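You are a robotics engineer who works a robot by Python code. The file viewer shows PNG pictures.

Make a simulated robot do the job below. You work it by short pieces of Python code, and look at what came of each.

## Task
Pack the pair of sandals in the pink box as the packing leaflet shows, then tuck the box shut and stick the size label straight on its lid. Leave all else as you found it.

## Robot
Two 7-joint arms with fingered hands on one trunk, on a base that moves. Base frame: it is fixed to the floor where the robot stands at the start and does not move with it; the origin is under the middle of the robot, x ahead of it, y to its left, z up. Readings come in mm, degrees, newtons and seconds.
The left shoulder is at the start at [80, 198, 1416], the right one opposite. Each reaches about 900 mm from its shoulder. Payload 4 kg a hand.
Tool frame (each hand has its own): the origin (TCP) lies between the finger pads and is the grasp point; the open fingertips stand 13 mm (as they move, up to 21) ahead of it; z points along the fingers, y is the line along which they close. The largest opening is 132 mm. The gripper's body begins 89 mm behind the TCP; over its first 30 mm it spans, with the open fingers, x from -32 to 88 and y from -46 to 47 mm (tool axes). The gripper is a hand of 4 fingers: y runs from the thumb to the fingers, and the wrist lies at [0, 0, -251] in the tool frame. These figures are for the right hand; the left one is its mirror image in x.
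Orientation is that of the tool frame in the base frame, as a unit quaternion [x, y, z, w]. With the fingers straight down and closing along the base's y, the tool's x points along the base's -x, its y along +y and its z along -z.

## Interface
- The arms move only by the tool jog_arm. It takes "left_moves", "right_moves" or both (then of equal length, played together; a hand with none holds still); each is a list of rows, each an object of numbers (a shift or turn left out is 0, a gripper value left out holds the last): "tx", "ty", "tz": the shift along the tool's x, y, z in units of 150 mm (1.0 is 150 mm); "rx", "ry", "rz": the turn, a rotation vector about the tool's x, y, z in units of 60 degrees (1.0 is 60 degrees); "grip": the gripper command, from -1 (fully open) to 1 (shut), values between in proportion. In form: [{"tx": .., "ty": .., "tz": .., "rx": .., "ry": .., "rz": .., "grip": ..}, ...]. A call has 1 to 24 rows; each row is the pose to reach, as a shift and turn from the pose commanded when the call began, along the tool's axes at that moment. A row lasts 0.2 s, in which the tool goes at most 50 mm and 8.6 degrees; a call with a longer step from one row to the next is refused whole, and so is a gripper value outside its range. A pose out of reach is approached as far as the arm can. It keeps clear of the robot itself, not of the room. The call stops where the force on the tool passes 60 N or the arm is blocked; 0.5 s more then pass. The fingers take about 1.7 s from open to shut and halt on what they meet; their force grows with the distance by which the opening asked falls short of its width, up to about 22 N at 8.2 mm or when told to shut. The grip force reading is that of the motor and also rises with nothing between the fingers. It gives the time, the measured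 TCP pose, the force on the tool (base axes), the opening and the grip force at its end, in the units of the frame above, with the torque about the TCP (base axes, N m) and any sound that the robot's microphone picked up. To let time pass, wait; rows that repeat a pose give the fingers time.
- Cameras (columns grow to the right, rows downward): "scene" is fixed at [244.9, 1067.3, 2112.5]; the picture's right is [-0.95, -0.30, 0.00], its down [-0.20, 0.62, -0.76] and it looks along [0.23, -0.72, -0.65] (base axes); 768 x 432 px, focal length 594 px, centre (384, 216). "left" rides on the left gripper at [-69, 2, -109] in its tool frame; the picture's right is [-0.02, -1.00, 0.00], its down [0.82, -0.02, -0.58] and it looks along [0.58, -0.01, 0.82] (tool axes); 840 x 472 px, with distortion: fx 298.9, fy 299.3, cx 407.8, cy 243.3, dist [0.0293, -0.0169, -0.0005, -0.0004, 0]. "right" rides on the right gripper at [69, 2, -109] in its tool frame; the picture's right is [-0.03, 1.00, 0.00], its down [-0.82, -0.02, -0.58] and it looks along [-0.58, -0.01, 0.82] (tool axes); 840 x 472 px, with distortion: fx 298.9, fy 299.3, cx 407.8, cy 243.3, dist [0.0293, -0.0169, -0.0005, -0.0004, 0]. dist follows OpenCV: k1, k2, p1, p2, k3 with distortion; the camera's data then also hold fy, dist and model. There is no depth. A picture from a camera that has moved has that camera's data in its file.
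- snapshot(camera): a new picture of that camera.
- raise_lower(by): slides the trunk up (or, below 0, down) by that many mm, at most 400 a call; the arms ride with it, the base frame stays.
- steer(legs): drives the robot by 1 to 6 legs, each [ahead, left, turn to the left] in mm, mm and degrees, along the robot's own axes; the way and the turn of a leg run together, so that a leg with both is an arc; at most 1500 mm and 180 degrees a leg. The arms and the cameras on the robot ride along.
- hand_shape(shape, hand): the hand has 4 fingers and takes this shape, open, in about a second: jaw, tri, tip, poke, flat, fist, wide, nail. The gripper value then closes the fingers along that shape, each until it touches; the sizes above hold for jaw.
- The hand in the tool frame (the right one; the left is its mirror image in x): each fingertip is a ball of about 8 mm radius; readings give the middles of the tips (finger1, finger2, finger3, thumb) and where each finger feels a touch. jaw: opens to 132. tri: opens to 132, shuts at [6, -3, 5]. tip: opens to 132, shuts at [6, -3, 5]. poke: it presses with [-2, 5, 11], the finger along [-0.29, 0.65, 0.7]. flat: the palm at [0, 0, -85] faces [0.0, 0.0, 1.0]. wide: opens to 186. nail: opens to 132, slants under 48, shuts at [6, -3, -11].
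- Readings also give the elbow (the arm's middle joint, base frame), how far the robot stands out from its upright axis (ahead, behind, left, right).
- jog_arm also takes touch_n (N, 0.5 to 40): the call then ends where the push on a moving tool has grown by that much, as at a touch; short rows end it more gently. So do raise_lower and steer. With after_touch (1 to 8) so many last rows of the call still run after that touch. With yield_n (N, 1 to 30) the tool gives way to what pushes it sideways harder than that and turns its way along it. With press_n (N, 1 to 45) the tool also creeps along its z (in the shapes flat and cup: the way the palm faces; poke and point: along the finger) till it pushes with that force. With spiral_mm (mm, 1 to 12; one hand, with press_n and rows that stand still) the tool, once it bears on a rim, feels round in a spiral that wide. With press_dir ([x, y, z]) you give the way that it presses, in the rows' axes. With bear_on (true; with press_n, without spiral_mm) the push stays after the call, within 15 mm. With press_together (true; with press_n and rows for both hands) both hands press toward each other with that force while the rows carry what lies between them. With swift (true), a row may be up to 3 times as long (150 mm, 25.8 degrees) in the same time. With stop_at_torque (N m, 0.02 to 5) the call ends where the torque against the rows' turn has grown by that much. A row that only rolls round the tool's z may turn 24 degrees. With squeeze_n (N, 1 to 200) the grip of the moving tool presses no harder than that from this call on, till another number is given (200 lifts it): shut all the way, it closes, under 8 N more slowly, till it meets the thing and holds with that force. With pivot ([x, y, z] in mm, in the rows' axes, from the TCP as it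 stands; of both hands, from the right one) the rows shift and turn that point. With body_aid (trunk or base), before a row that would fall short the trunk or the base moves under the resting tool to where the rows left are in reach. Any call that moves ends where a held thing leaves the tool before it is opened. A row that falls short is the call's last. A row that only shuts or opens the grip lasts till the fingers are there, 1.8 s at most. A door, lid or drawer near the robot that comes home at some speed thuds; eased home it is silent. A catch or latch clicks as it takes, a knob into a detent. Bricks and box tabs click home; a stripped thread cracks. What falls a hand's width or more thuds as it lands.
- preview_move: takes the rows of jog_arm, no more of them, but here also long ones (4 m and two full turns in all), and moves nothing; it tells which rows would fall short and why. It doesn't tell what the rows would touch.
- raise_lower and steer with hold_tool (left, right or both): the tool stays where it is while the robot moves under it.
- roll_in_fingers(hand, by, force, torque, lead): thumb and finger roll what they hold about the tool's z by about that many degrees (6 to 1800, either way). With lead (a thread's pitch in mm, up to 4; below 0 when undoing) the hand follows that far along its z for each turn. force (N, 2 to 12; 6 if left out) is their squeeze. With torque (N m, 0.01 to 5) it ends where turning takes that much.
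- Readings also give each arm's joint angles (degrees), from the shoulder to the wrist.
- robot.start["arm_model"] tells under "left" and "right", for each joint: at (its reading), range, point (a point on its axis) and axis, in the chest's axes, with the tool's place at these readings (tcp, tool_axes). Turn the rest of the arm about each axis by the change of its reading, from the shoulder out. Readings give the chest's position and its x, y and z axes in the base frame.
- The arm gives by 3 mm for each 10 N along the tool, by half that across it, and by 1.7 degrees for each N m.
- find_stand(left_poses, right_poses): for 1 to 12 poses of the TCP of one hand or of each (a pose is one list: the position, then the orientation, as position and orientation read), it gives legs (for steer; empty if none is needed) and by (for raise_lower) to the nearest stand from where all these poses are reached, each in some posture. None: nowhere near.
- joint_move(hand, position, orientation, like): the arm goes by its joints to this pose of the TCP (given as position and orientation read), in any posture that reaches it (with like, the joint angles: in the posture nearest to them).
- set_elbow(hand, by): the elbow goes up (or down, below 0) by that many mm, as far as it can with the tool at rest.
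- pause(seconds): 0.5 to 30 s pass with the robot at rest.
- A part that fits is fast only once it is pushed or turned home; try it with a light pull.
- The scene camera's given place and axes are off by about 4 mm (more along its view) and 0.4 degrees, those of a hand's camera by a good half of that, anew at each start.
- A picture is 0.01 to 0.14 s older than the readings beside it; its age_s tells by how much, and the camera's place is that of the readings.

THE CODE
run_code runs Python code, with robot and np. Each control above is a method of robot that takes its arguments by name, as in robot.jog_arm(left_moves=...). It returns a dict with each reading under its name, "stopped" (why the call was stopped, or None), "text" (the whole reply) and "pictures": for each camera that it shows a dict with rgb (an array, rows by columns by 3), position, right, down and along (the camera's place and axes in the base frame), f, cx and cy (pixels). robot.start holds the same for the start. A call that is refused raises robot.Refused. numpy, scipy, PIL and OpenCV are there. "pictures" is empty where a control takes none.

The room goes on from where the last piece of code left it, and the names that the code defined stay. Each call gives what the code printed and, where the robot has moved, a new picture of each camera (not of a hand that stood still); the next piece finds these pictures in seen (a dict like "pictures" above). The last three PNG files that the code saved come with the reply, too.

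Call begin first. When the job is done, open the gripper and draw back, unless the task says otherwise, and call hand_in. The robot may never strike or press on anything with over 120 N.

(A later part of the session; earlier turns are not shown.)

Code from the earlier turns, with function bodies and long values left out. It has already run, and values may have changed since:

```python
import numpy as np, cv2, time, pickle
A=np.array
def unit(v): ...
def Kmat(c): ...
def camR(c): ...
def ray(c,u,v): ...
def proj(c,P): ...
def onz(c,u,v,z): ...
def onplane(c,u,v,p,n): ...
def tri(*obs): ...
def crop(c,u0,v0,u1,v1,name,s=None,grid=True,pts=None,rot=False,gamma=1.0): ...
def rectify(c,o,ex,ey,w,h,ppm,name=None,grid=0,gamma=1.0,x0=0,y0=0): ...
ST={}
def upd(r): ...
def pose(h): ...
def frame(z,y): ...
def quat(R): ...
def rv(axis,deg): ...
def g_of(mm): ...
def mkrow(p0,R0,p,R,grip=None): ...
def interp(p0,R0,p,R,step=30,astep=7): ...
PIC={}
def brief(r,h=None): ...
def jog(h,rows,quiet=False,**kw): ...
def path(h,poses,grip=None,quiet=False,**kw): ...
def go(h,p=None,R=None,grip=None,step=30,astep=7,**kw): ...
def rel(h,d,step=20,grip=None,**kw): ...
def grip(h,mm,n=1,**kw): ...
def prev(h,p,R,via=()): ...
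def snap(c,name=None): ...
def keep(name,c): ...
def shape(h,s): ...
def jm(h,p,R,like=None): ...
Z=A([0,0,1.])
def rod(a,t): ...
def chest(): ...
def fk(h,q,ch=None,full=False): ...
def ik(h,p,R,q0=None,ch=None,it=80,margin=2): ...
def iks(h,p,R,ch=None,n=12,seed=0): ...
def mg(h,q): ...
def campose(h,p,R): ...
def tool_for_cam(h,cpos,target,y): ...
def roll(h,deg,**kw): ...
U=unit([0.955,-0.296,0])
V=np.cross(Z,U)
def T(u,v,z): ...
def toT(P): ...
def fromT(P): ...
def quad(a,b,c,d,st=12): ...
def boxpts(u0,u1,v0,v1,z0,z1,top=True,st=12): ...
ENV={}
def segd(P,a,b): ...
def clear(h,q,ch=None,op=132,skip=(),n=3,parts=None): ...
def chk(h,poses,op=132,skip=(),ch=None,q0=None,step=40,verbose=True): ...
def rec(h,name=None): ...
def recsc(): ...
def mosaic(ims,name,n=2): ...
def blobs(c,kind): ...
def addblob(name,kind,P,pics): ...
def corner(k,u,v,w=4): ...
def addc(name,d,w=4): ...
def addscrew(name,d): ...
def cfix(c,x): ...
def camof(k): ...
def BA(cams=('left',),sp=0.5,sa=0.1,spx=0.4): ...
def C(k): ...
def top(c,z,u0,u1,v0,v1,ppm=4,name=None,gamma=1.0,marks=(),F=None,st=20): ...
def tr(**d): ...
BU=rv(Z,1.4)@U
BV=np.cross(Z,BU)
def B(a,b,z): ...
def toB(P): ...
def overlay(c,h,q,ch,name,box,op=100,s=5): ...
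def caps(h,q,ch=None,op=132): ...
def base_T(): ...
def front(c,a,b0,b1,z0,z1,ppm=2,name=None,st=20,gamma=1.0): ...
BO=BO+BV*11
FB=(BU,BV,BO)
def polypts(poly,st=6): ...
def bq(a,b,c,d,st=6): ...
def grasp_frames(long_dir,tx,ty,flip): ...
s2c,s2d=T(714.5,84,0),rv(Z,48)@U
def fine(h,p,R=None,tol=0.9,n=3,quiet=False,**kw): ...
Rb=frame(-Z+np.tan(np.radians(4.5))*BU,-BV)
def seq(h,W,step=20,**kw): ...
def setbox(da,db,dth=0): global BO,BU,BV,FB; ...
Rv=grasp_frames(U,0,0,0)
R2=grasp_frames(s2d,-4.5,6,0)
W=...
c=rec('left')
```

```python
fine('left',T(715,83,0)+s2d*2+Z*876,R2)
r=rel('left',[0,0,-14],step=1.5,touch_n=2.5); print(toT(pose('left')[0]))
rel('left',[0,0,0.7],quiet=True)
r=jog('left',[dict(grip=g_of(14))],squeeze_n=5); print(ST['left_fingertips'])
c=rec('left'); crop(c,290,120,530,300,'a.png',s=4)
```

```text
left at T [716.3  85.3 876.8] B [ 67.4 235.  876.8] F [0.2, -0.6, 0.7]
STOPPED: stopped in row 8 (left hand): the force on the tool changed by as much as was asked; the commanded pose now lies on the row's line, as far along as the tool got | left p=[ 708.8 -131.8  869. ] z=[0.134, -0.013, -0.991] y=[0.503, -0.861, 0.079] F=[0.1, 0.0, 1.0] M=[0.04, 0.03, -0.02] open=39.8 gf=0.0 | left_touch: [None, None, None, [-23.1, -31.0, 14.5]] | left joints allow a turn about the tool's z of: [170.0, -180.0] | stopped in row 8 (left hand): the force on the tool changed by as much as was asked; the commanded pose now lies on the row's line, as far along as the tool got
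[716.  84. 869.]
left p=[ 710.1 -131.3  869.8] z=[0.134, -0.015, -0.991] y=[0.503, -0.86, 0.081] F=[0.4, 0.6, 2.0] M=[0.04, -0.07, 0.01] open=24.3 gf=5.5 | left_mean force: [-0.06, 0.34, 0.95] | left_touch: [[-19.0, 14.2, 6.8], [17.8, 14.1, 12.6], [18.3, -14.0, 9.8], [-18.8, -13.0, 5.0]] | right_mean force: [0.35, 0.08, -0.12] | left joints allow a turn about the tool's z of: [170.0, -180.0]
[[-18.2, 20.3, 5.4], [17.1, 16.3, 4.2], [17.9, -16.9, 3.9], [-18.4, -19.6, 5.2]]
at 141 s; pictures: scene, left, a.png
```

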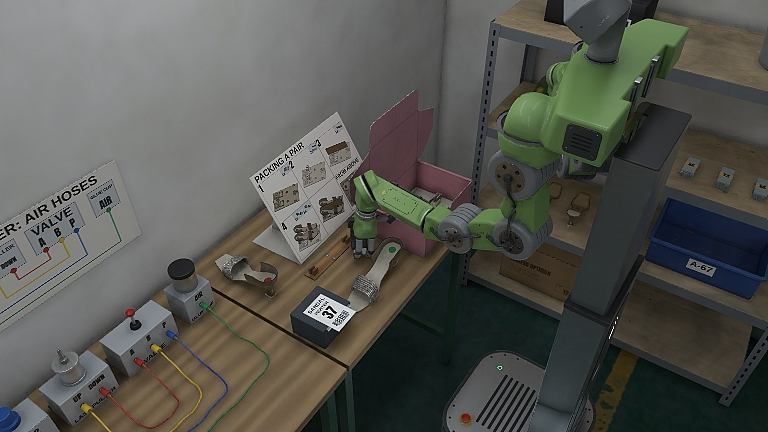

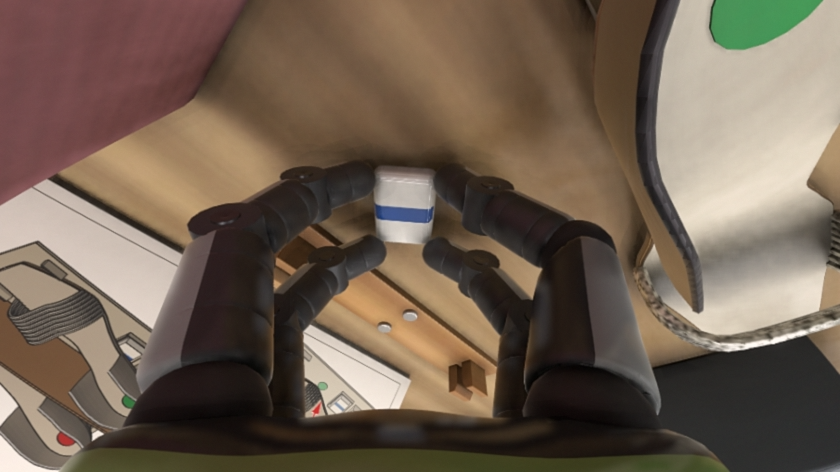

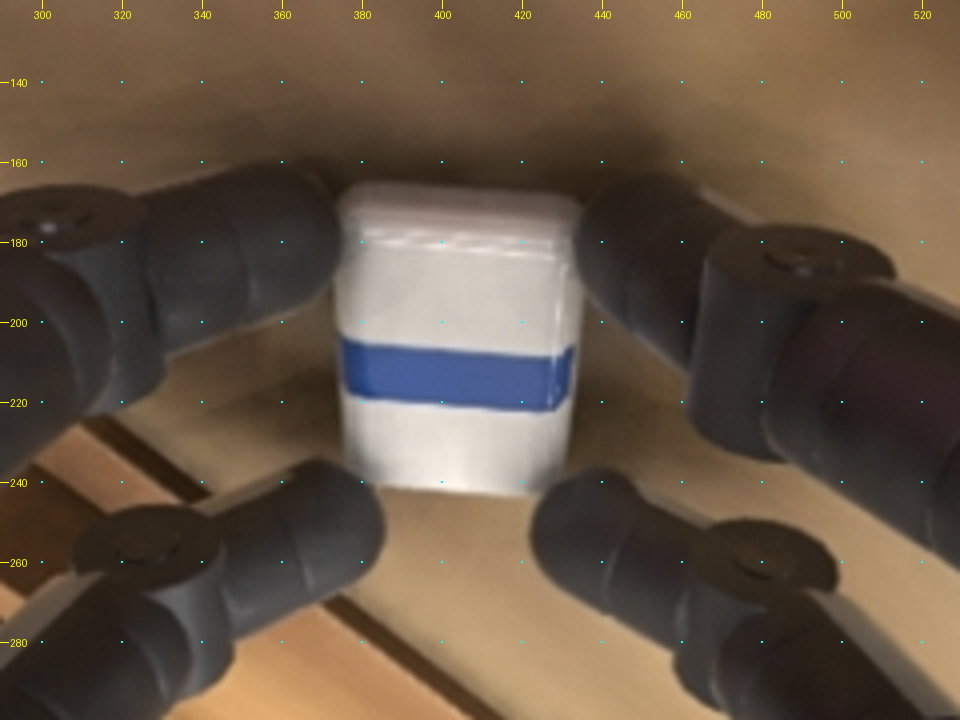

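```python
p0,R0=pose('left'); z=p0[2]+1
R3=rv(Z,-48)@R0
W=[(T(720,100,z),R0),(T(723,150,z),R0),(T(718,160,z),R3)]
chk('left',W,op=28,skip=('table',),step=10)
seq('left',W,step=6)
grip('left',42); rel('left',[0,0,25],step=8); go('left',T(717,160,897),Rv,step=8)
c=rec('left'); top(C(c),860,660,770,90,220,7,'a.png',st=10); print(toT(pose('left')[0]))
```

```text
[720.  100.  870.8] q [  -3.   -8.   58.   41.   29. -101.   -8.] err 0.1 worst [(10, 'lid', 'palm'), (14, 'sandG', 'fin'), (24, 'box', 'cam')] end [(12, 'lid', 'palm'), (16, 'sandG', 'fin'), (31, 'box', 'cam')]
[723.  150.  870.8] q [   4.   -7.   57.   41.   30. -101.  -15.] err 0.1 worst [(15, 'sandG', 'fin'), (16, 'lid', 'wr'), (39, 'box', 'cam')] end [(17, 'sandG', 'fin'), (35, 'lid', 'wr'), (78, 'leaf', 'tip')]
[718.  160.  870.8] q [   9.   -4.   53.   44.   39. -105.  -65.] err 0.0 worst [(15, 'sandG', 'cam'), (48, 'lid', 'wr'), (82, 'leaf', 'tip')] end [(32, 'sandG', 'fin'), (59, 'lid', 'palm'), (89, 'disp', 'fin')]
left p=[734.4 -60.  870.4] z=[0.082, -0.11, -0.991] y=[-0.306, -0.949, 0.08] F=[0.2, 0.4, 4.1] M=[-0.01, -0.09, 0.02] open=23.6 gf=4.8 | left_touch: [[-18.4, 14.0, 7.3], [15.8, 14.3, 13.4], [16.7, -13.7, 11.8], [-19.6, -13.8, 4.8]] | left joints allow a turn about the tool's z of: [110.0, -240.0]
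left p=[733.8 -59.1 869.3] z=[0.076, -0.111, -0.991] y=[-0.304, -0.949, 0.083] F=[-0.9, 0.1, 0.0] M=[-0.01, 0.0, -0.01] open=42.1 gf=0.1 | left_mean force: [-0.04, 0.25, 1.86] | right_mean force: [0.05, 0.09, 0.02] | left joints allow a turn about the tool's z of: [110.0, -240.0]
left p=[732.3 -58.6 895.7] z=[0.076, -0.109, -0.991] y=[-0.304, -0.949, 0.081] F=[0.9, 0.1, -0.6] M=[0.03, 0.01, 0.0] open=42.2 gf=0.0 | left joints allow a turn about the tool's z of: [110.0, -240.0]
left p=[733.5 -61.9 894.6] z=[-0.001, 0.004, -1.0] y=[-0.295, -0.956, -0.004] F=[0.4, -0.7, 0.0] M=[0.02, 0.04, -0.02] open=42.2 gf=0.0 | left joints allow a turn about the tool's z of: [120.0, -230.0]
[718.9 158.  894.6]
at 149 s; pictures: scene, left, a.png
```

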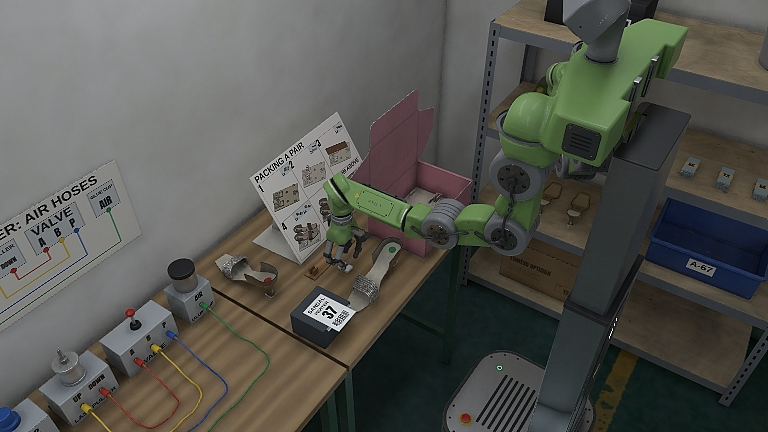

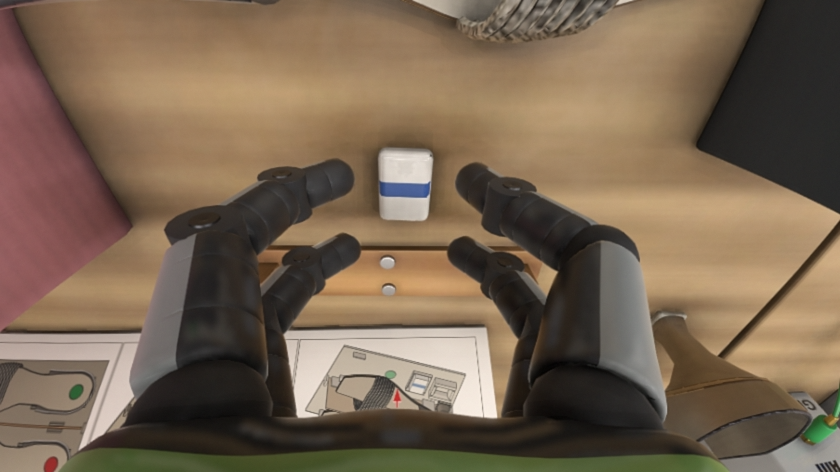

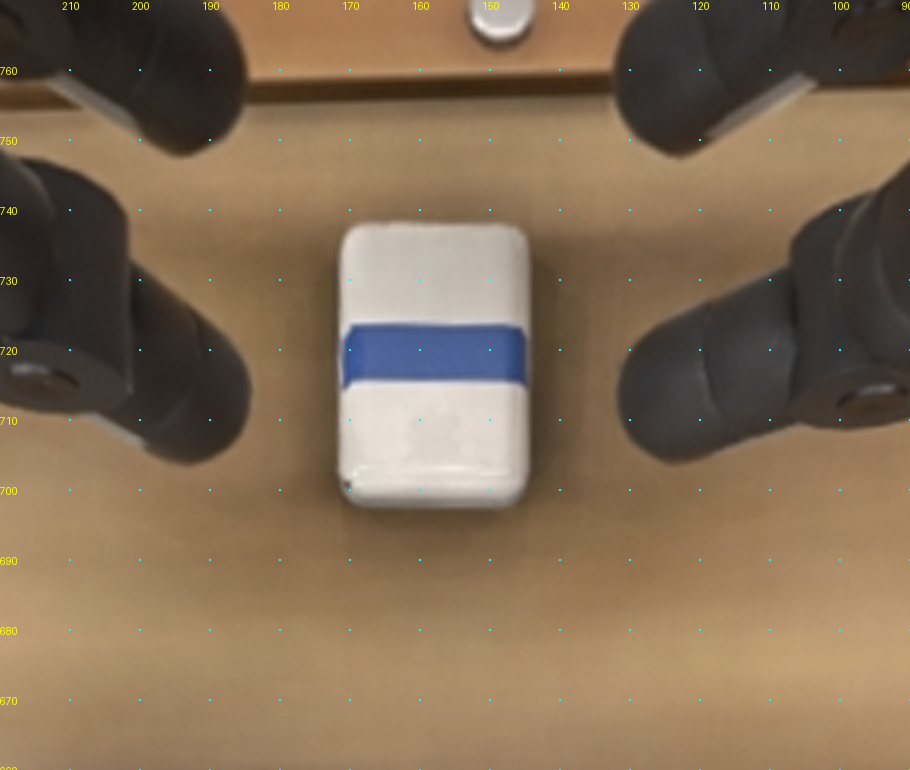

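```python
fine('left',T(719,158,875),Rv)
r=rel('left',[0,0,-15],step=1.5,touch_n=2.5); print(toT(pose('left')[0]))
jog('left',[dict(tz=-0.7/150)],quiet=True)
r=jog('left',[dict(grip=g_of(14))],squeeze_n=6); print(ST['left_fingertips'])
rel('left',[0,0,40],step=8)
Rf=frame(-Z,-BV)
W=[(T(690,160,1010),Rv),(B(0,200,1010),Rf),(B(-45,50,1010),Rf),(B(-50,50,905),Rf),(B(-50,50,877),Rf)]
chk('left',W,op=28,skip=('table',));
```

```text
left at T [719.4 159.2 875. ] B [ 72.4 308.8 875. ] F [0.1, 0.3, 0.1]
STOPPED: stopped in row 9 (left hand): the force on the tool changed by as much as was asked; the commanded pose now lies on the row's line, as far along as the tool got | left p=[733.3 -61.5 864.6] z=[-0.003, -0.004, -1.0] y=[-0.293, -0.956, 0.004] F=[-0.9, -0.2, -0.3] M=[0.0, -0.04, 0.0] open=42.2 gf=0.0 | left joints allow a turn about the tool's z of: [110.0, -240.0] | stopped in row 9 (left hand): the force on the tool changed by as much as was asked; the commanded pose now lies on the row's line, as far along as the tool got
[718.6 158.4 864.6]
left p=[733.4 -61.5 864.5] z=[-0.003, -0.004, -1.0] y=[-0.293, -0.956, 0.004] F=[-1.0, 0.7, 0.2] M=[0.0, -0.05, -0.01] open=26.1 gf=6.1 | left_mean force: [-0.14, -0.23, -0.02] | left_touch: [[-17.6, 13.5, 5.8], [17.7, 14.5, 5.5], [18.0, -13.5, 5.1], [-18.8, -14.1, 4.8]] | right_mean force: [-0.16, 0.02, 0.13] | left joints allow a turn about the tool's z of: [110.0, -240.0]
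[[-17.7, 18.6, 5.1], [18.0, 19.7, 4.7], [17.8, -19.3, 4.9], [-19.8, -19.8, 4.9]]
left p=[732.9 -62.4 906.4] z=[-0.001, -0.004, -1.0] y=[-0.293, -0.956, 0.004] F=[0.1, 0.0, -0.4] M=[0.01, 0.01, -0.02] open=26.0 gf=5.9 | left_touch: [[-17.6, 13.5, 4.9], [17.5, 14.3, 4.9], [18.4, -14.0, 5.0], [-18.3, -14.3, 5.7]] | left joints allow a turn about the tool's z of: [120.0, -230.0]
[ 690.  160. 1010.] q [   6.  -11.   80.   38.   52. -138.  -44.] err 0.0 worst [(33, 'lid', 'palm'), (39, 'sandG', 'tip'), (104, 'disp', 'fin')] end [(45, 'lid', 'palm'), (62, 'sandG', 'tip'), (134, 'disp', 'tip')]
[ 649.7   48.7 1010. ] q [  -9.  -24.   90.   42.   52. -137.  -27.] err 0.0 worst [(38, 'lid', 'palm'), (56, 'sandG', 'tip'), (106, 'box', 'tip')] end [(47, 'box', 'tip'), (52, 'lid', 'knob'), (54, 'sandG', 'tip')]
[ 608.4 -102.4 1010. ] q [ -31.  -20.   91.   35.   50. -134.   -8.] err 0.0 worst [(37, 'box', 'tip'), (54, 'sandG', 'tip'), (63, 'lid', 'knob')] end [(50, 'box', 'tip'), (97, 'lid', 'knob'), (121, 'sandG', 'tip')]
[ 603.4 -102.5  905. ] q [ -32.  -18.   73.   40.   39. -116.  -18.] err 0.0 worst [(18, 'box', 'fin'), (89, 'sandG', 'fin'), (102, 'lid', 'knob')] end [(18, 'box', 'fin'), (89, 'sandG', 'fin'), (102, 'lid', 'knob')]
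[ 603.4 -102.5  877. ] q [ -32.  -17.   69.   39.   36. -111.  -21.] err 0.0 worst [(18, 'box', 'fin'), (89, 'sandG', 'fin'), (102, 'lid', 'knob')] end [(18, 'box', 'fin'), (89, 'sandG', 'fin'), (102, 'lid', 'knob')]
at 156 s; pictures: scene, left
```

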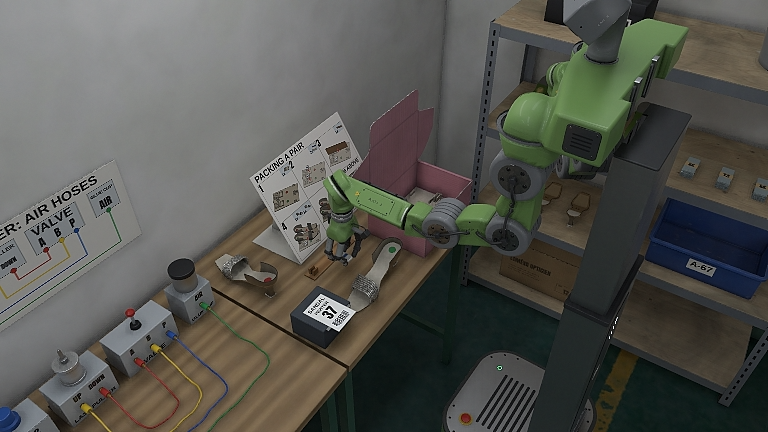

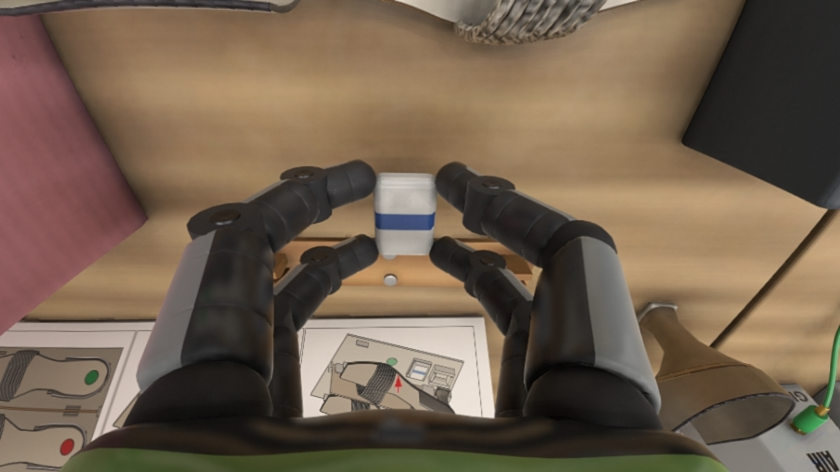

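```python
seq('left',W[:3]); seq('left',W[3:4],step=10,touch_n=5)
fine('left',*W[3])
c=rec('left','L6')
top(C(c),855.5,-100,100,-40,140,5,'a.png',F=FB,st=10,marks=[[(-30.5,36),(-70.5,36),(-70.5,64),(-30.5,64)]])
p,R=pose('left'); print(R.T@(onplane(C(c),405.3,222,p+R@[0,0,3],R[:,2])-p))
```

```text
left p=[ 550.7 -276.7 1008.7] z=[-0.002, -0.002, -1.0] y=[-0.267, -0.964, 0.002] F=[0.0, -0.2, -1.0] M=[-0.01, -0.05, -0.02] open=27.7 gf=6.3 | left_touch: [[-17.8, 13.8, 5.2], [18.3, 13.6, 4.7], [18.3, -13.6, 5.0], [-18.7, -14.2, 3.9]] | left joints allow a turn about the tool's z of: [190.0, -180.0]
left p=[ 546.9 -276.4  905.8] z=[-0.002, -0.002, -1.0] y=[-0.275, -0.961, 0.002] F=[0.0, 0.0, 0.7] M=[-0.02, -0.02, -0.01] open=27.7 gf=6.3 | left_touch: [[-17.4, 13.5, 4.9], [18.1, 14.0, 4.8], [18.4, -14.2, 5.2], [-18.6, -14.5, 3.8]] | left joints allow a turn about the tool's z of: [160.0, -190.0]
left at T [ 602.7 -103.1  904.9] B [-50.7  49.4 904.9] F [-0.4, 0.1, 0.0]
[ 0.9 -0.2  3. ]
at 167 s; pictures: scene, left, a.png
```

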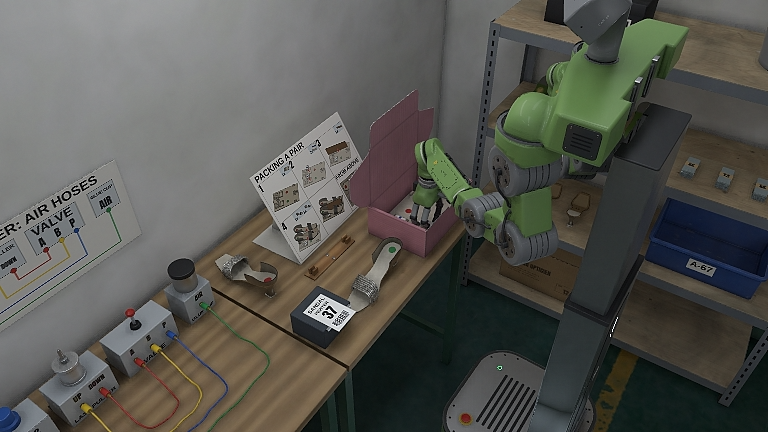

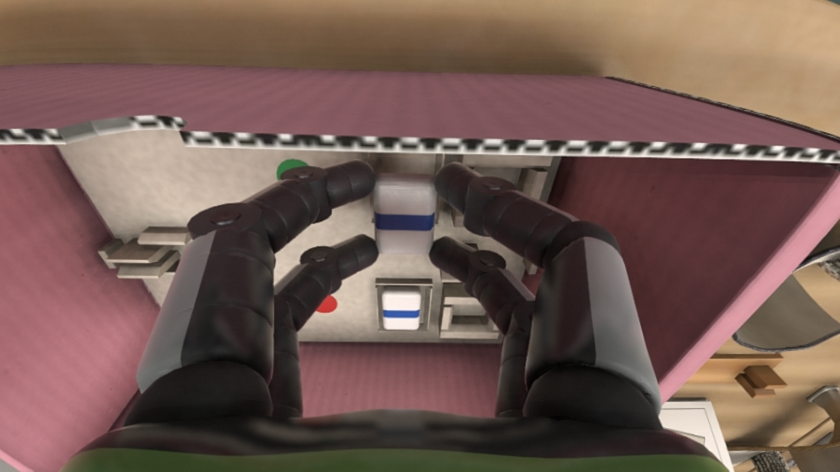

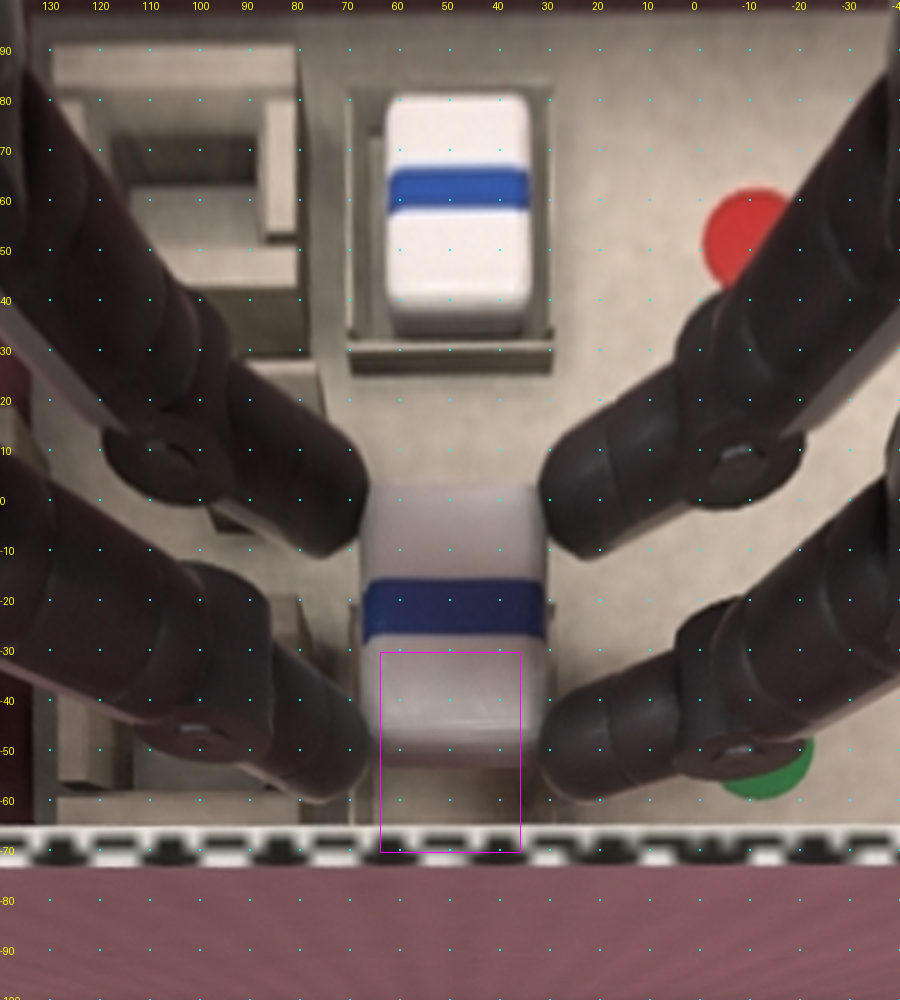

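```python
fine('left',B(-50.3,49.3,888),Rf,touch_n=2.5)
fine('left',B(-50.3,49.3,881),Rf,touch_n=2.5)
grip('left',33)
rel('left',[0,0,60],step=10); go('left',B(-20,40,975),frame(-Z-0.15*BU,-BV),step=10,grip=g_of(70)); grip('left',70)
c=rec('left','L7'); top(C(c),864,-100,100,-140,140,5,'a.png',F=FB,st=10)
```

```text
left at T [ 602.  -102.8  889.6] B [-51.4  49.8 889.6] F [0.1, 0.3, -0.1]
left at T [ 603.8 -103.3  881.6] B [-49.6  49.2 881.6] F [-0.2, 0.6, -1.0]
left p=[ 547.7 -277.   882.7] z=[0.001, 0.004, -1.0] y=[-0.273, -0.962, -0.004] F=[-0.7, -1.3, 0.4] M=[0.0, -0.02, -0.03] open=32.4 gf=0.1 | left_mean force: [0.05, 0.35, -0.21] | left_touch: [None, None, [18.1, -27.9, 11.0], None] | right_mean force: [0.33, -0.29, 0.17] | left joints allow a turn about the tool's z of: [160.0, -200.0]
left p=[ 546.4 -276.   943.1] z=[0.001, 0.004, -1.0] y=[-0.273, -0.962, -0.004] F=[0.3, 0.5, -0.1] M=[0.01, 0.0, 0.03] open=32.4 gf=0.1 | left joints allow a turn about the tool's z of: [180.0, -190.0]
left p=[ 571.9 -295.8  972.7] z=[-0.143, 0.042, -0.989] y=[-0.274, -0.962, -0.001] F=[-0.9, 0.2, -0.6] M=[0.0, -0.01, -0.03] open=69.6 gf=0.1 | left joints allow a turn about the tool's z of: [180.0, -190.0]
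left p=[ 570.2 -295.9  974.3] z=[-0.141, 0.042, -0.989] y=[-0.276, -0.961, -0.001] F=[-0.6, -0.6, 0.0] M=[-0.01, 0.0, 0.0] open=69.6 gf=0.0 | left_mean force: [-0.05, 0.66, 0.2] | right_mean force: [-0.12, 0.39, -0.01] | left joints allow a turn about the tool's z of: [180.0, -190.0]
at 176 s; pictures: scene, left, a.png
```

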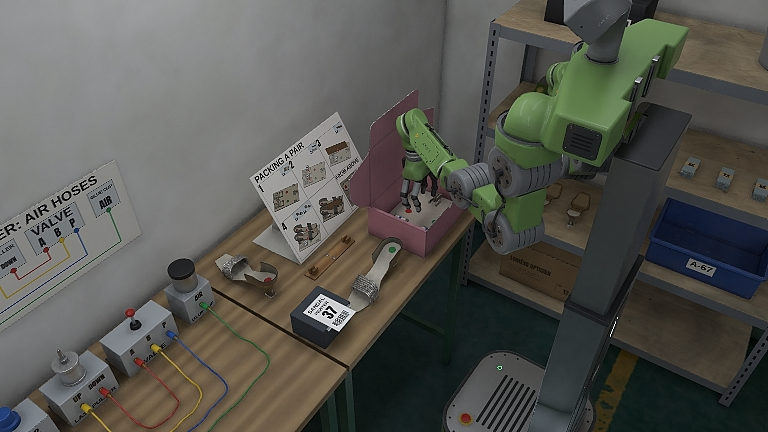

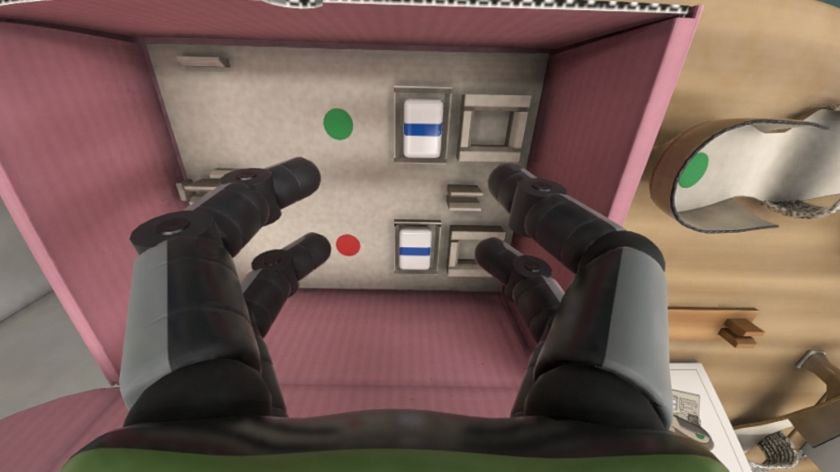

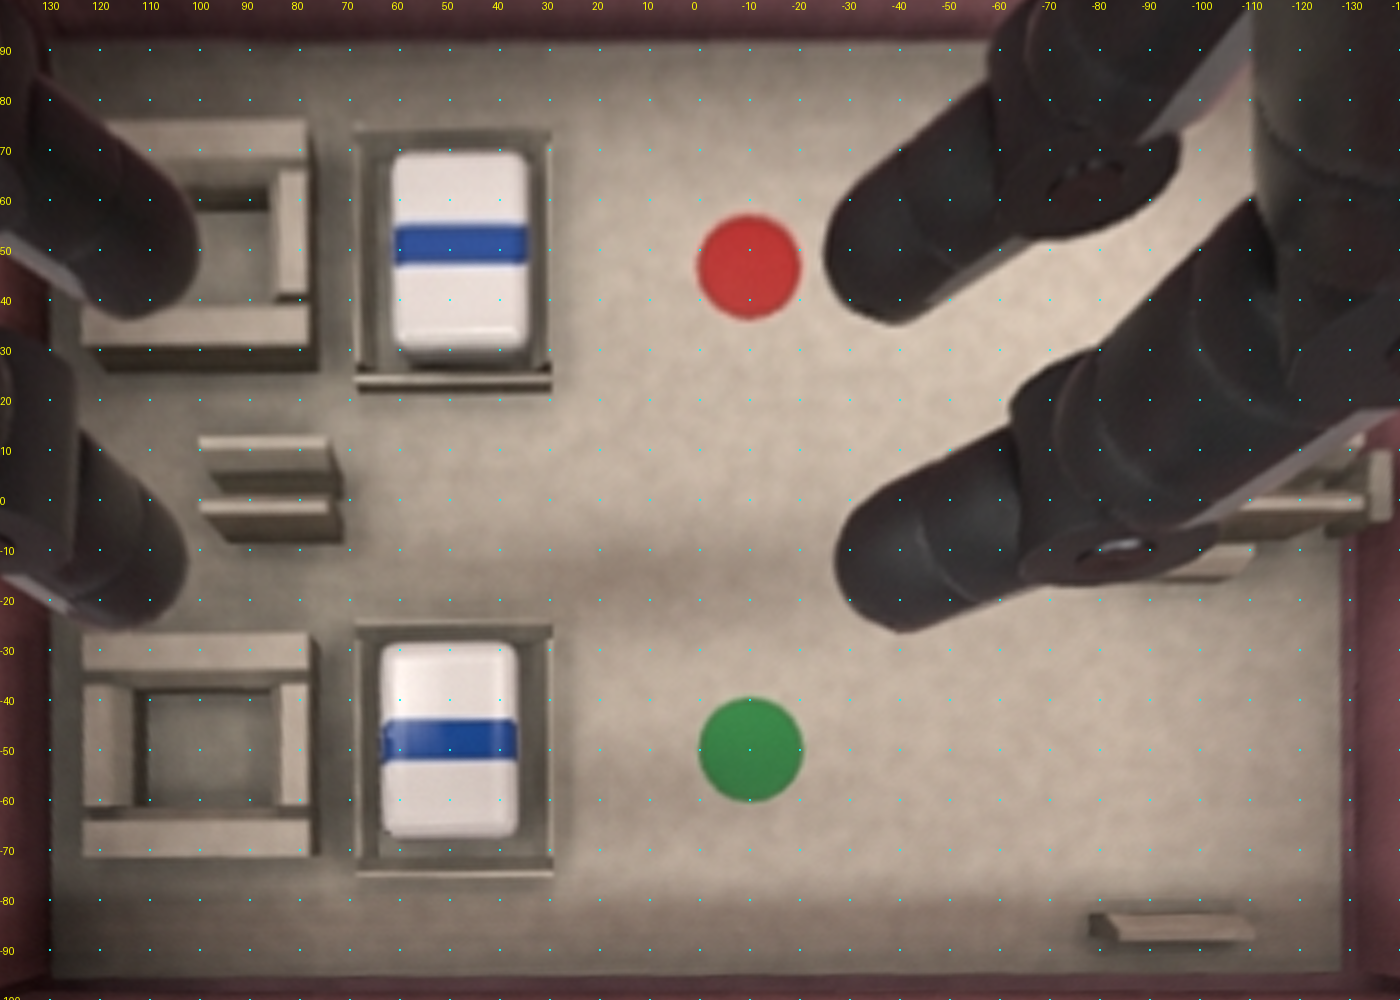

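```python
crop(PIC['S1'],360,210,470,420,'a.png',s=6); crop(PIC['S2'],340,190,460,370,'b.png',s=6); crop(PIC['S6'],320,330,560,430,'c.png',s=5)
```

```text
at 176 s; pictures: a.png, b.png, c.png
```

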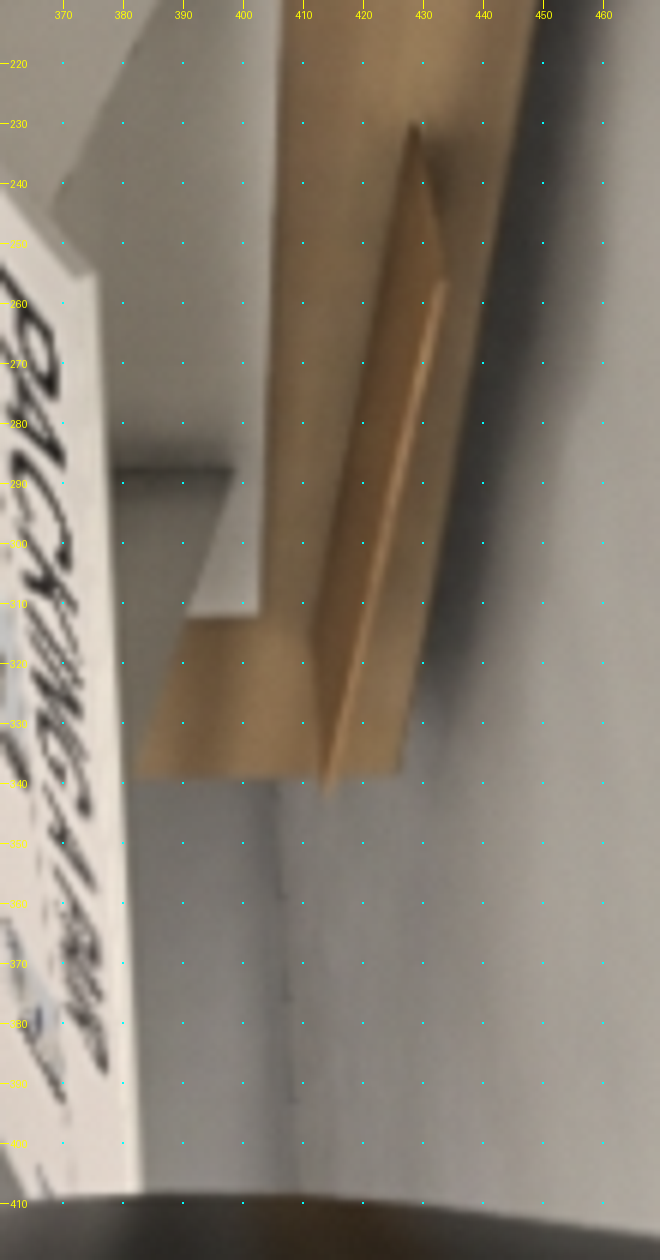

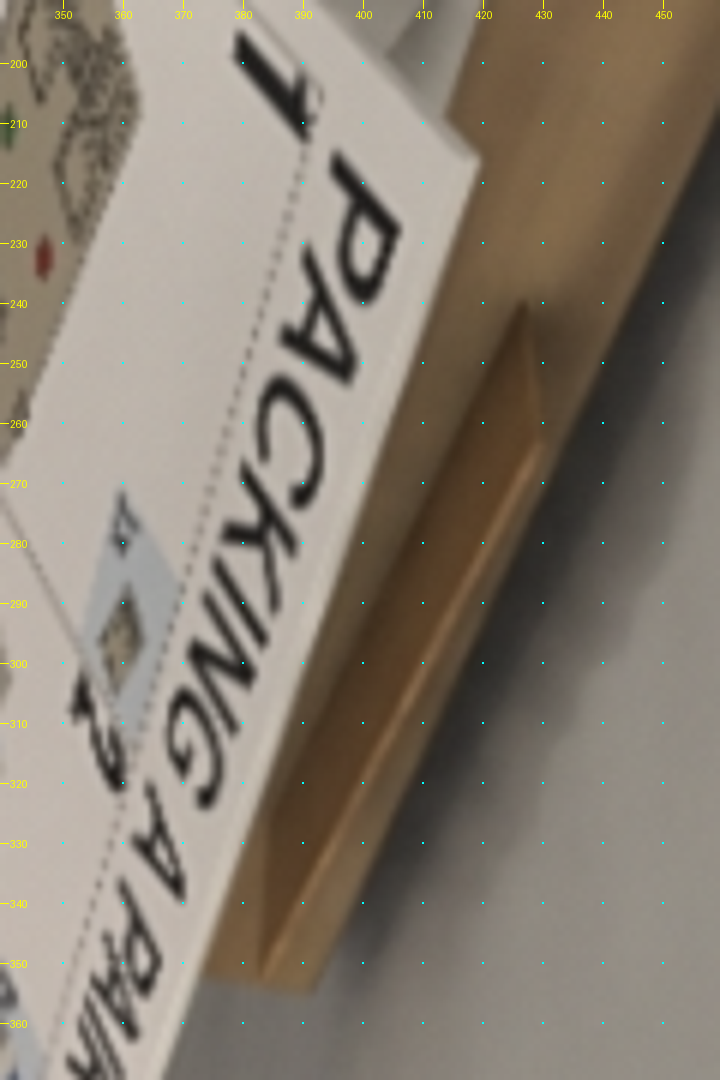

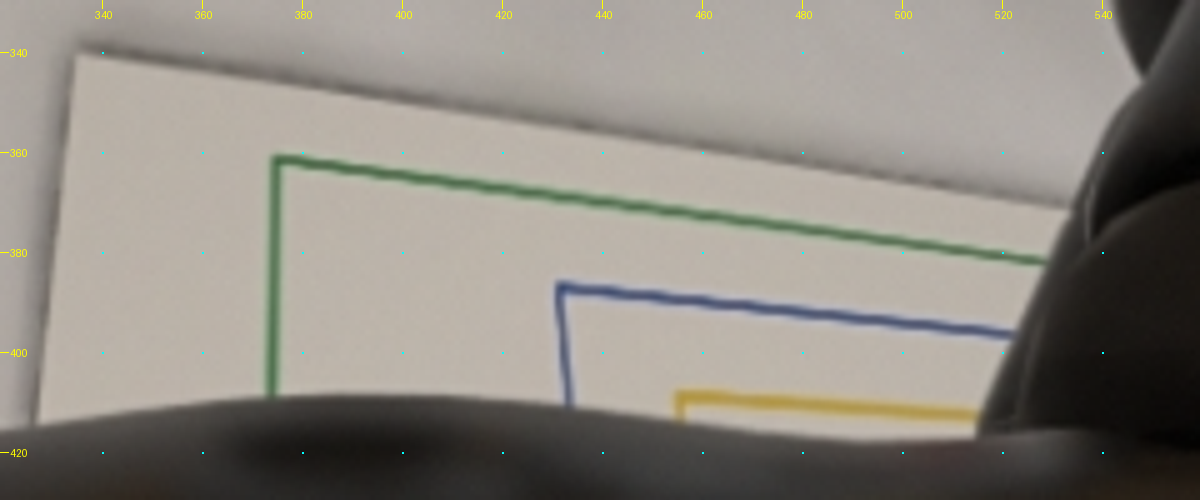

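```python
D={}
for n,d in dict(bn=dict(S0=(433,227.5),S1=(428.5,230),S2=(426.5,239.5),l5=(454.3,243.7)),tn=dict(S0=(437,259.5),S1=(433.3,256.3),S2=(429.3,263),l5=(464.7,275.7)),tf=dict(S0=(416.5,325.5),S1=(414,342),S2=(383,353)),
  leafTL=dict(S0=(376.5,334.5),S1=(375.7,254.7),S2=(419.7,216),l5=(525,372),l3=(512,417)),tabc=dict(S0=(428,316),S1=(426,338.5),S2=(391.5,355)),
  pgreen=dict(S6=(374.7,361),S7=(324,391),sc0=(120.5,240)),pcorner=dict(S6=(334.7,340),S7=(291,376),sc0=(142,234))).items():
    P,e=tr(**d); D[n]=P; print(n,toT(P),e)
for k,uv in [('S0',(414.5,300)),('S1',(411.5,315))]: print('bf',toT(onz(C(k),*uv,850)))
for k,uv in [('S0',(428,316)),('S1',(426,338.5)),('S0',(482,100)),('S1',(449,210)),('S3',(670,0)),('S5',(476,363))]: print('edge',toT(onz(C(k),*uv,850)))
print('leafTR',toT(onz(C('l4'),315.5,332,D['leafTL'][2])),toT(tr(l4=(315.5,332),sc0=(337,111.5))[0]))
print('leafBR',toT(onz(C('l4'),322.5,160,851)),'footF',toT(onz(C('S1'),402.5,312,852)))
```

```text
bn [1076.    50.9  849.2] [1.2 1.7 1.9 1.2]
tn [1075.8   51.6  918.9] [1.5 1.7 1.5 0.9]
tf [1071.9 -215.8  910.2] [1.1 1.2 0.1]
leafTL [ 984.6  231.4 1113.9] [1.2 1.8 0.7 2.1 0.7]
tabc [1118.4 -316.   839.3] [1.5 1.6 0.1]
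pgreen [1105.6  576.3 1075.2] [0.1 1.4 1.3]
pcorner [1104.6  517.  1055.2] [1.1 0.7 1.1]
bf [1068.5 -207.1  850. ]
bf [1070.  -199.7  850. ]
edge [1112.9 -293.6  850. ]
edge [1116.6 -298.4  850. ]
edge [1098.7  272.3  850. ]
edge [1106.9   97.1  850. ]
edge [1099.1  496.6  850. ]
edge [1095.8  445.8  850. ]
leafTR [1008.1 -191.  1113.9] [1004.  -185.6 1115.2]
leafBR [ 857.4 -200.7  851. ] footF [1047.7 -185.7  852. ]
at 176 s; pictures: none, as the robot has not moved
```

```python
def intool(c,u,v,axis,val):
    p,R=c['tool']; cc=C(c); P=onplane(cc,u,v,p+R[:,axis]*val,R[:,axis]); return R.T@(P-p)
for k,uvs in [('L3',[(222,218),(188,222),(298,174),(490,183),(615,250),(140,370),(660,390)]),('L2',[(203,222),(165,225),(280,175),(510,187),(635,250),(133,380),(665,400)]),('L7',[(162,228),(132,232),(248,177),(540,187),(665,262)])]:
    print(k,PIC[k]['op'],[intool(PIC[k],*uv,0,-28).round().tolist() for uv in uvs])
ENV['wall']=quad((1134,-500,850),(1103,700,850),(1103,700,1500),(1134,-500,1500),10)
ENV['leaf']=np.vstack([quad((835,226,850),(857,-200,850),(1006,-190,1114),(984.6,231.4,1114),7),quad((840,155,850),(1017,155,850),(935,155,1020),(935,155,1020)),quad((850,-100,850),(1032,-100,850),(945,-100,1020),(945,-100,1020))])
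dn=D['tn'].copy(); df=T(1070.5,-203,919); dd=unit(dn-df); dnorm=np.cross(dd,Z); print(toT(dd),toT(dnorm))
def chest_at(u,v,z=1425,hd=0):
    R=np.stack([U,V,Z],1); return (T(u,v,z),rv(Z,hd)@R)
for (u,v) in [(380,50),(420,50),(420,0),(450,50)]:
  for tilt in (3,5,7):
    R=frame(-Z+np.tan(np.radians(tilt))*dnorm,-dnorm); p=dn-dd*110; p[2]=905
    ch=chest_at(u,v)
    q,e,a=ik('left',p,R,A([-10,60,10,20,40,-100,-120.]),ch)
    print(u,v,tilt,round(e,1),q.round(),clear('left',q,ch,op=24,skip=('table',),n=3))
```

```text
L3 25.4 [[-28.0, 47.0, -46.0], [-28.0, 54.0, -48.0], [-28.0, 37.0, -16.0], [-28.0, -27.0, -19.0], [-28.0, -47.0, -55.0], [-28.0, 37.0, -87.0], [-28.0, -35.0, -88.0]]
L2 41.0 [[-28.0, 53.0, -46.0], [-28.0, 61.0, -48.0], [-28.0, 44.0, -15.0], [-28.0, -34.0, -19.0], [-28.0, -54.0, -54.0], [-28.0, 39.0, -88.0], [-28.0, -36.0, -90.0]]
L7 69.6 [[-28.0, 56.0, -51.0], [-28.0, 61.0, -53.0], [-28.0, 49.0, -20.0], [-28.0, -43.0, -22.0], [-28.0, -57.0, -59.0]]
[ 0.  1. -0.] [ 1. -0.  0.]
380 50 3 67.7 [ -27.   78.  -18.    7.   17.  -71. -136.] [(-35, 'leaf', 'col'), (60, 'wall', 'fin'), (66, 'lid', 'fore')]
380 50 5 62.4 [ -27.   77.  -18.    7.   16.  -69. -135.] [(-35, 'leaf', 'col'), (57, 'wall', 'fin'), (63, 'lid', 'fore')]
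380 50 7 57.9 [ -28.   76.  -17.    9.   15.  -69. -135.] [(-33, 'leaf', 'col'), (53, 'wall', 'fin'), (59, 'lid', 'fore')]
420 50 3 40.5 [ -29.   77.  -18.    7.   18.  -72. -133.] [(-13, 'leaf', 'col'), (37, 'wall', 'fin'), (79, 'lid', 'fore')]
420 50 5 36.3 [ -29.   74.  -17.   10.   17.  -72. -132.] [(-13, 'leaf', 'col'), (33, 'wall', 'fin'), (73, 'lid', 'elb')]
420 50 7 32.3 [ -29.   71.  -15.   13.   16.  -73. -131.] [(-14, 'leaf', 'col'), (29, 'wall', 'fin'), (64, 'lid', 'elb')]
420 0 3 24.7 [ -24.   74.  -17.   10.   19.  -75. -136.] [(3, 'leaf', 'col'), (23, 'wall', 'fin'), (55, 'lid', 'elb')]
420 0 5 20.3 [ -25.   71.  -15.   13.   18.  -75. -135.] [(3, 'leaf', 'col'), (19, 'wall', 'fin'), (46, 'lid', 'elb')]
420 0 7 12.6 [ -25.   60.   -9.   26.   21.  -83. -132.] [(0, 'leaf', 'col'), (16, 'wall', 'fin'), (20, 'lid', 'elb')]
450 50 3 21.8 [ -30.   59.   -8.   28.   24.  -89. -125.] [(7, 'leaf', 'col'), (20, 'wall', 'fin'), (47, 'lid', 'elb')]
450 50 5 15.6 [ -30.   57.   -7.   29.   23.  -88. -125.] [(4, 'leaf', 'col'), (18, 'wall', 'fin'), (45, 'lid', 'elb')]
450 50 7 8.7 [ -31.   61.   -9.   24.   20.  -82. -126.] [(4, 'leaf', 'col'), (13, 'wall', 'fin'), (45, 'lid', 'elb')]
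at 176 s; pictures: none, as the robot has not moved
```

```python
for (u,v) in [(400,50),(430,50)]:
 for zc in (1380,1330,1280):
  for off in (50,80,110):
    tilt=5
    R=frame(-Z+np.tan(np.radians(tilt))*dnorm,-dnorm); p=dn-dd*off; p[2]=907
    ch=chest_at(u,v,zc)
    q,e,a=ik('left',p,R,A([-20,40,10,40,40,-100,-120.]),ch)
    sh=fk('left',q,ch,True)[2]
    print(u,v,zc,off,round(e,1),q.round(),round(np.linalg.norm(sh[5]-sh[1])),clear('left',q,ch,op=24,skip=('table',),n=3))
```

```text
400 50 1380 50 17.5 [ -23.   75.  -15.   13.   21.  -81. -135.] 646 [(9, 'leaf', 'col'), (14, 'wall', 'fin'), (73, 'lid', 'elb')]
400 50 1380 80 26.7 [ -26.   76.  -15.   13.   20.  -80. -133.] 646 [(-1, 'leaf', 'col'), (23, 'wall', 'fin'), (62, 'lid', 'elb')]
400 50 1380 110 36.8 [ -28.   76.  -15.   13.   20.  -80. -131.] 645 [(-12, 'leaf', 'col'), (32, 'wall', 'fin'), (53, 'lid', 'elb')]
400 50 1330 50 0.7 [ -23.   74.  -12.   19.   25.  -91. -131.] 647 [(3, 'wall', 'fin'), (10, 'leaf', 'fore2'), (59, 'lid', 'elb')]
400 50 1330 80 11.6 [ -26.   69.   -9.   25.   27.  -97. -126.] 645 [(8, 'leaf', 'fore2'), (13, 'wall', 'fin'), (39, 'lid', 'elb')]
400 50 1330 110 25.1 [ -28.   78.  -14.   15.   23.  -88. -128.] 646 [(-1, 'leaf', 'col'), (22, 'wall', 'fin'), (36, 'lid', 'elb')]
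400 50 1280 50 0.0 [ -23.   62.    5.   27.   33. -109. -123.] 636 [(-3, 'leaf', 'fore2'), (-1, 'lid', 'elb'), (2, 'wall', 'fin')]
400 50 1280 80 0.7 [ -26.   79.  -12.   19.   28.  -97. -126.] 647 [(4, 'wall', 'fin'), (6, 'leaf', 'fore2'), (36, 'lid', 'elb')]
400 50 1280 110 13.0 [ -28.   73.   -8.   26.   30. -103. -121.] 645 [(3, 'leaf', 'fore2'), (9, 'lid', 'elb'), (15, 'wall', 'fin')]
430 50 1380 50 0.1 [ -24.   54.    2.   29.   27.  -97. -127.] 637 [(2, 'wall', 'fin'), (7, 'leaf', 'fore2'), (46, 'lid', 'elb')]
430 50 1380 80 1.2 [ -27.   70.  -12.   19.   23.  -85. -129.] 647 [(5, 'wall', 'fin'), (14, 'leaf', 'fore2'), (53, 'lid', 'elb')]
430 50 1380 110 13.7 [ -29.   79.  -17.    9.   19.  -77. -130.] 643 [(5, 'leaf', 'col'), (17, 'wall', 'fin'), (58, 'lid', 'elb')]
430 50 1330 50 0.0 [ -24.   49.   11.   35.   34. -110. -121.] 622 [(-4, 'leaf', 'fore2'), (-2, 'lid', 'elb'), (2, 'wall', 'fin')]
430 50 1330 80 0.1 [ -27.   56.    6.   30.   31. -105. -121.] 633 [(0, 'leaf', 'fore2'), (4, 'wall', 'fin'), (12, 'lid', 'elb')]
430 50 1330 110 0.2 [ -29.   70.   -6.   20.   26.  -94. -123.] 646 [(5, 'wall', 'fin'), (8, 'leaf', 'fore2'), (32, 'lid', 'elb')]
430 50 1280 50 0.1 [ -24.   48.   17.   38.   39. -121. -116.] 609 [(-30, 'lid', 'elb'), (-13, 'leaf', 'fore2'), (2, 'wall', 'fin')]
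430 50 1280 80 0.1 [ -27.   53.   13.   34.   37. -116. -116.] 622 [(-26, 'lid', 'elb'), (-9, 'leaf', 'fore2'), (4, 'wall', 'fin')]
430 50 1280 110 0.0 [ -29.   61.    6.   28.   33. -110. -116.] 635 [(-9, 'lid', 'elb'), (-4, 'leaf', 'fore2'), (5, 'wall', 'fin')]
at 176 s; pictures: none, as the robot has not moved
```

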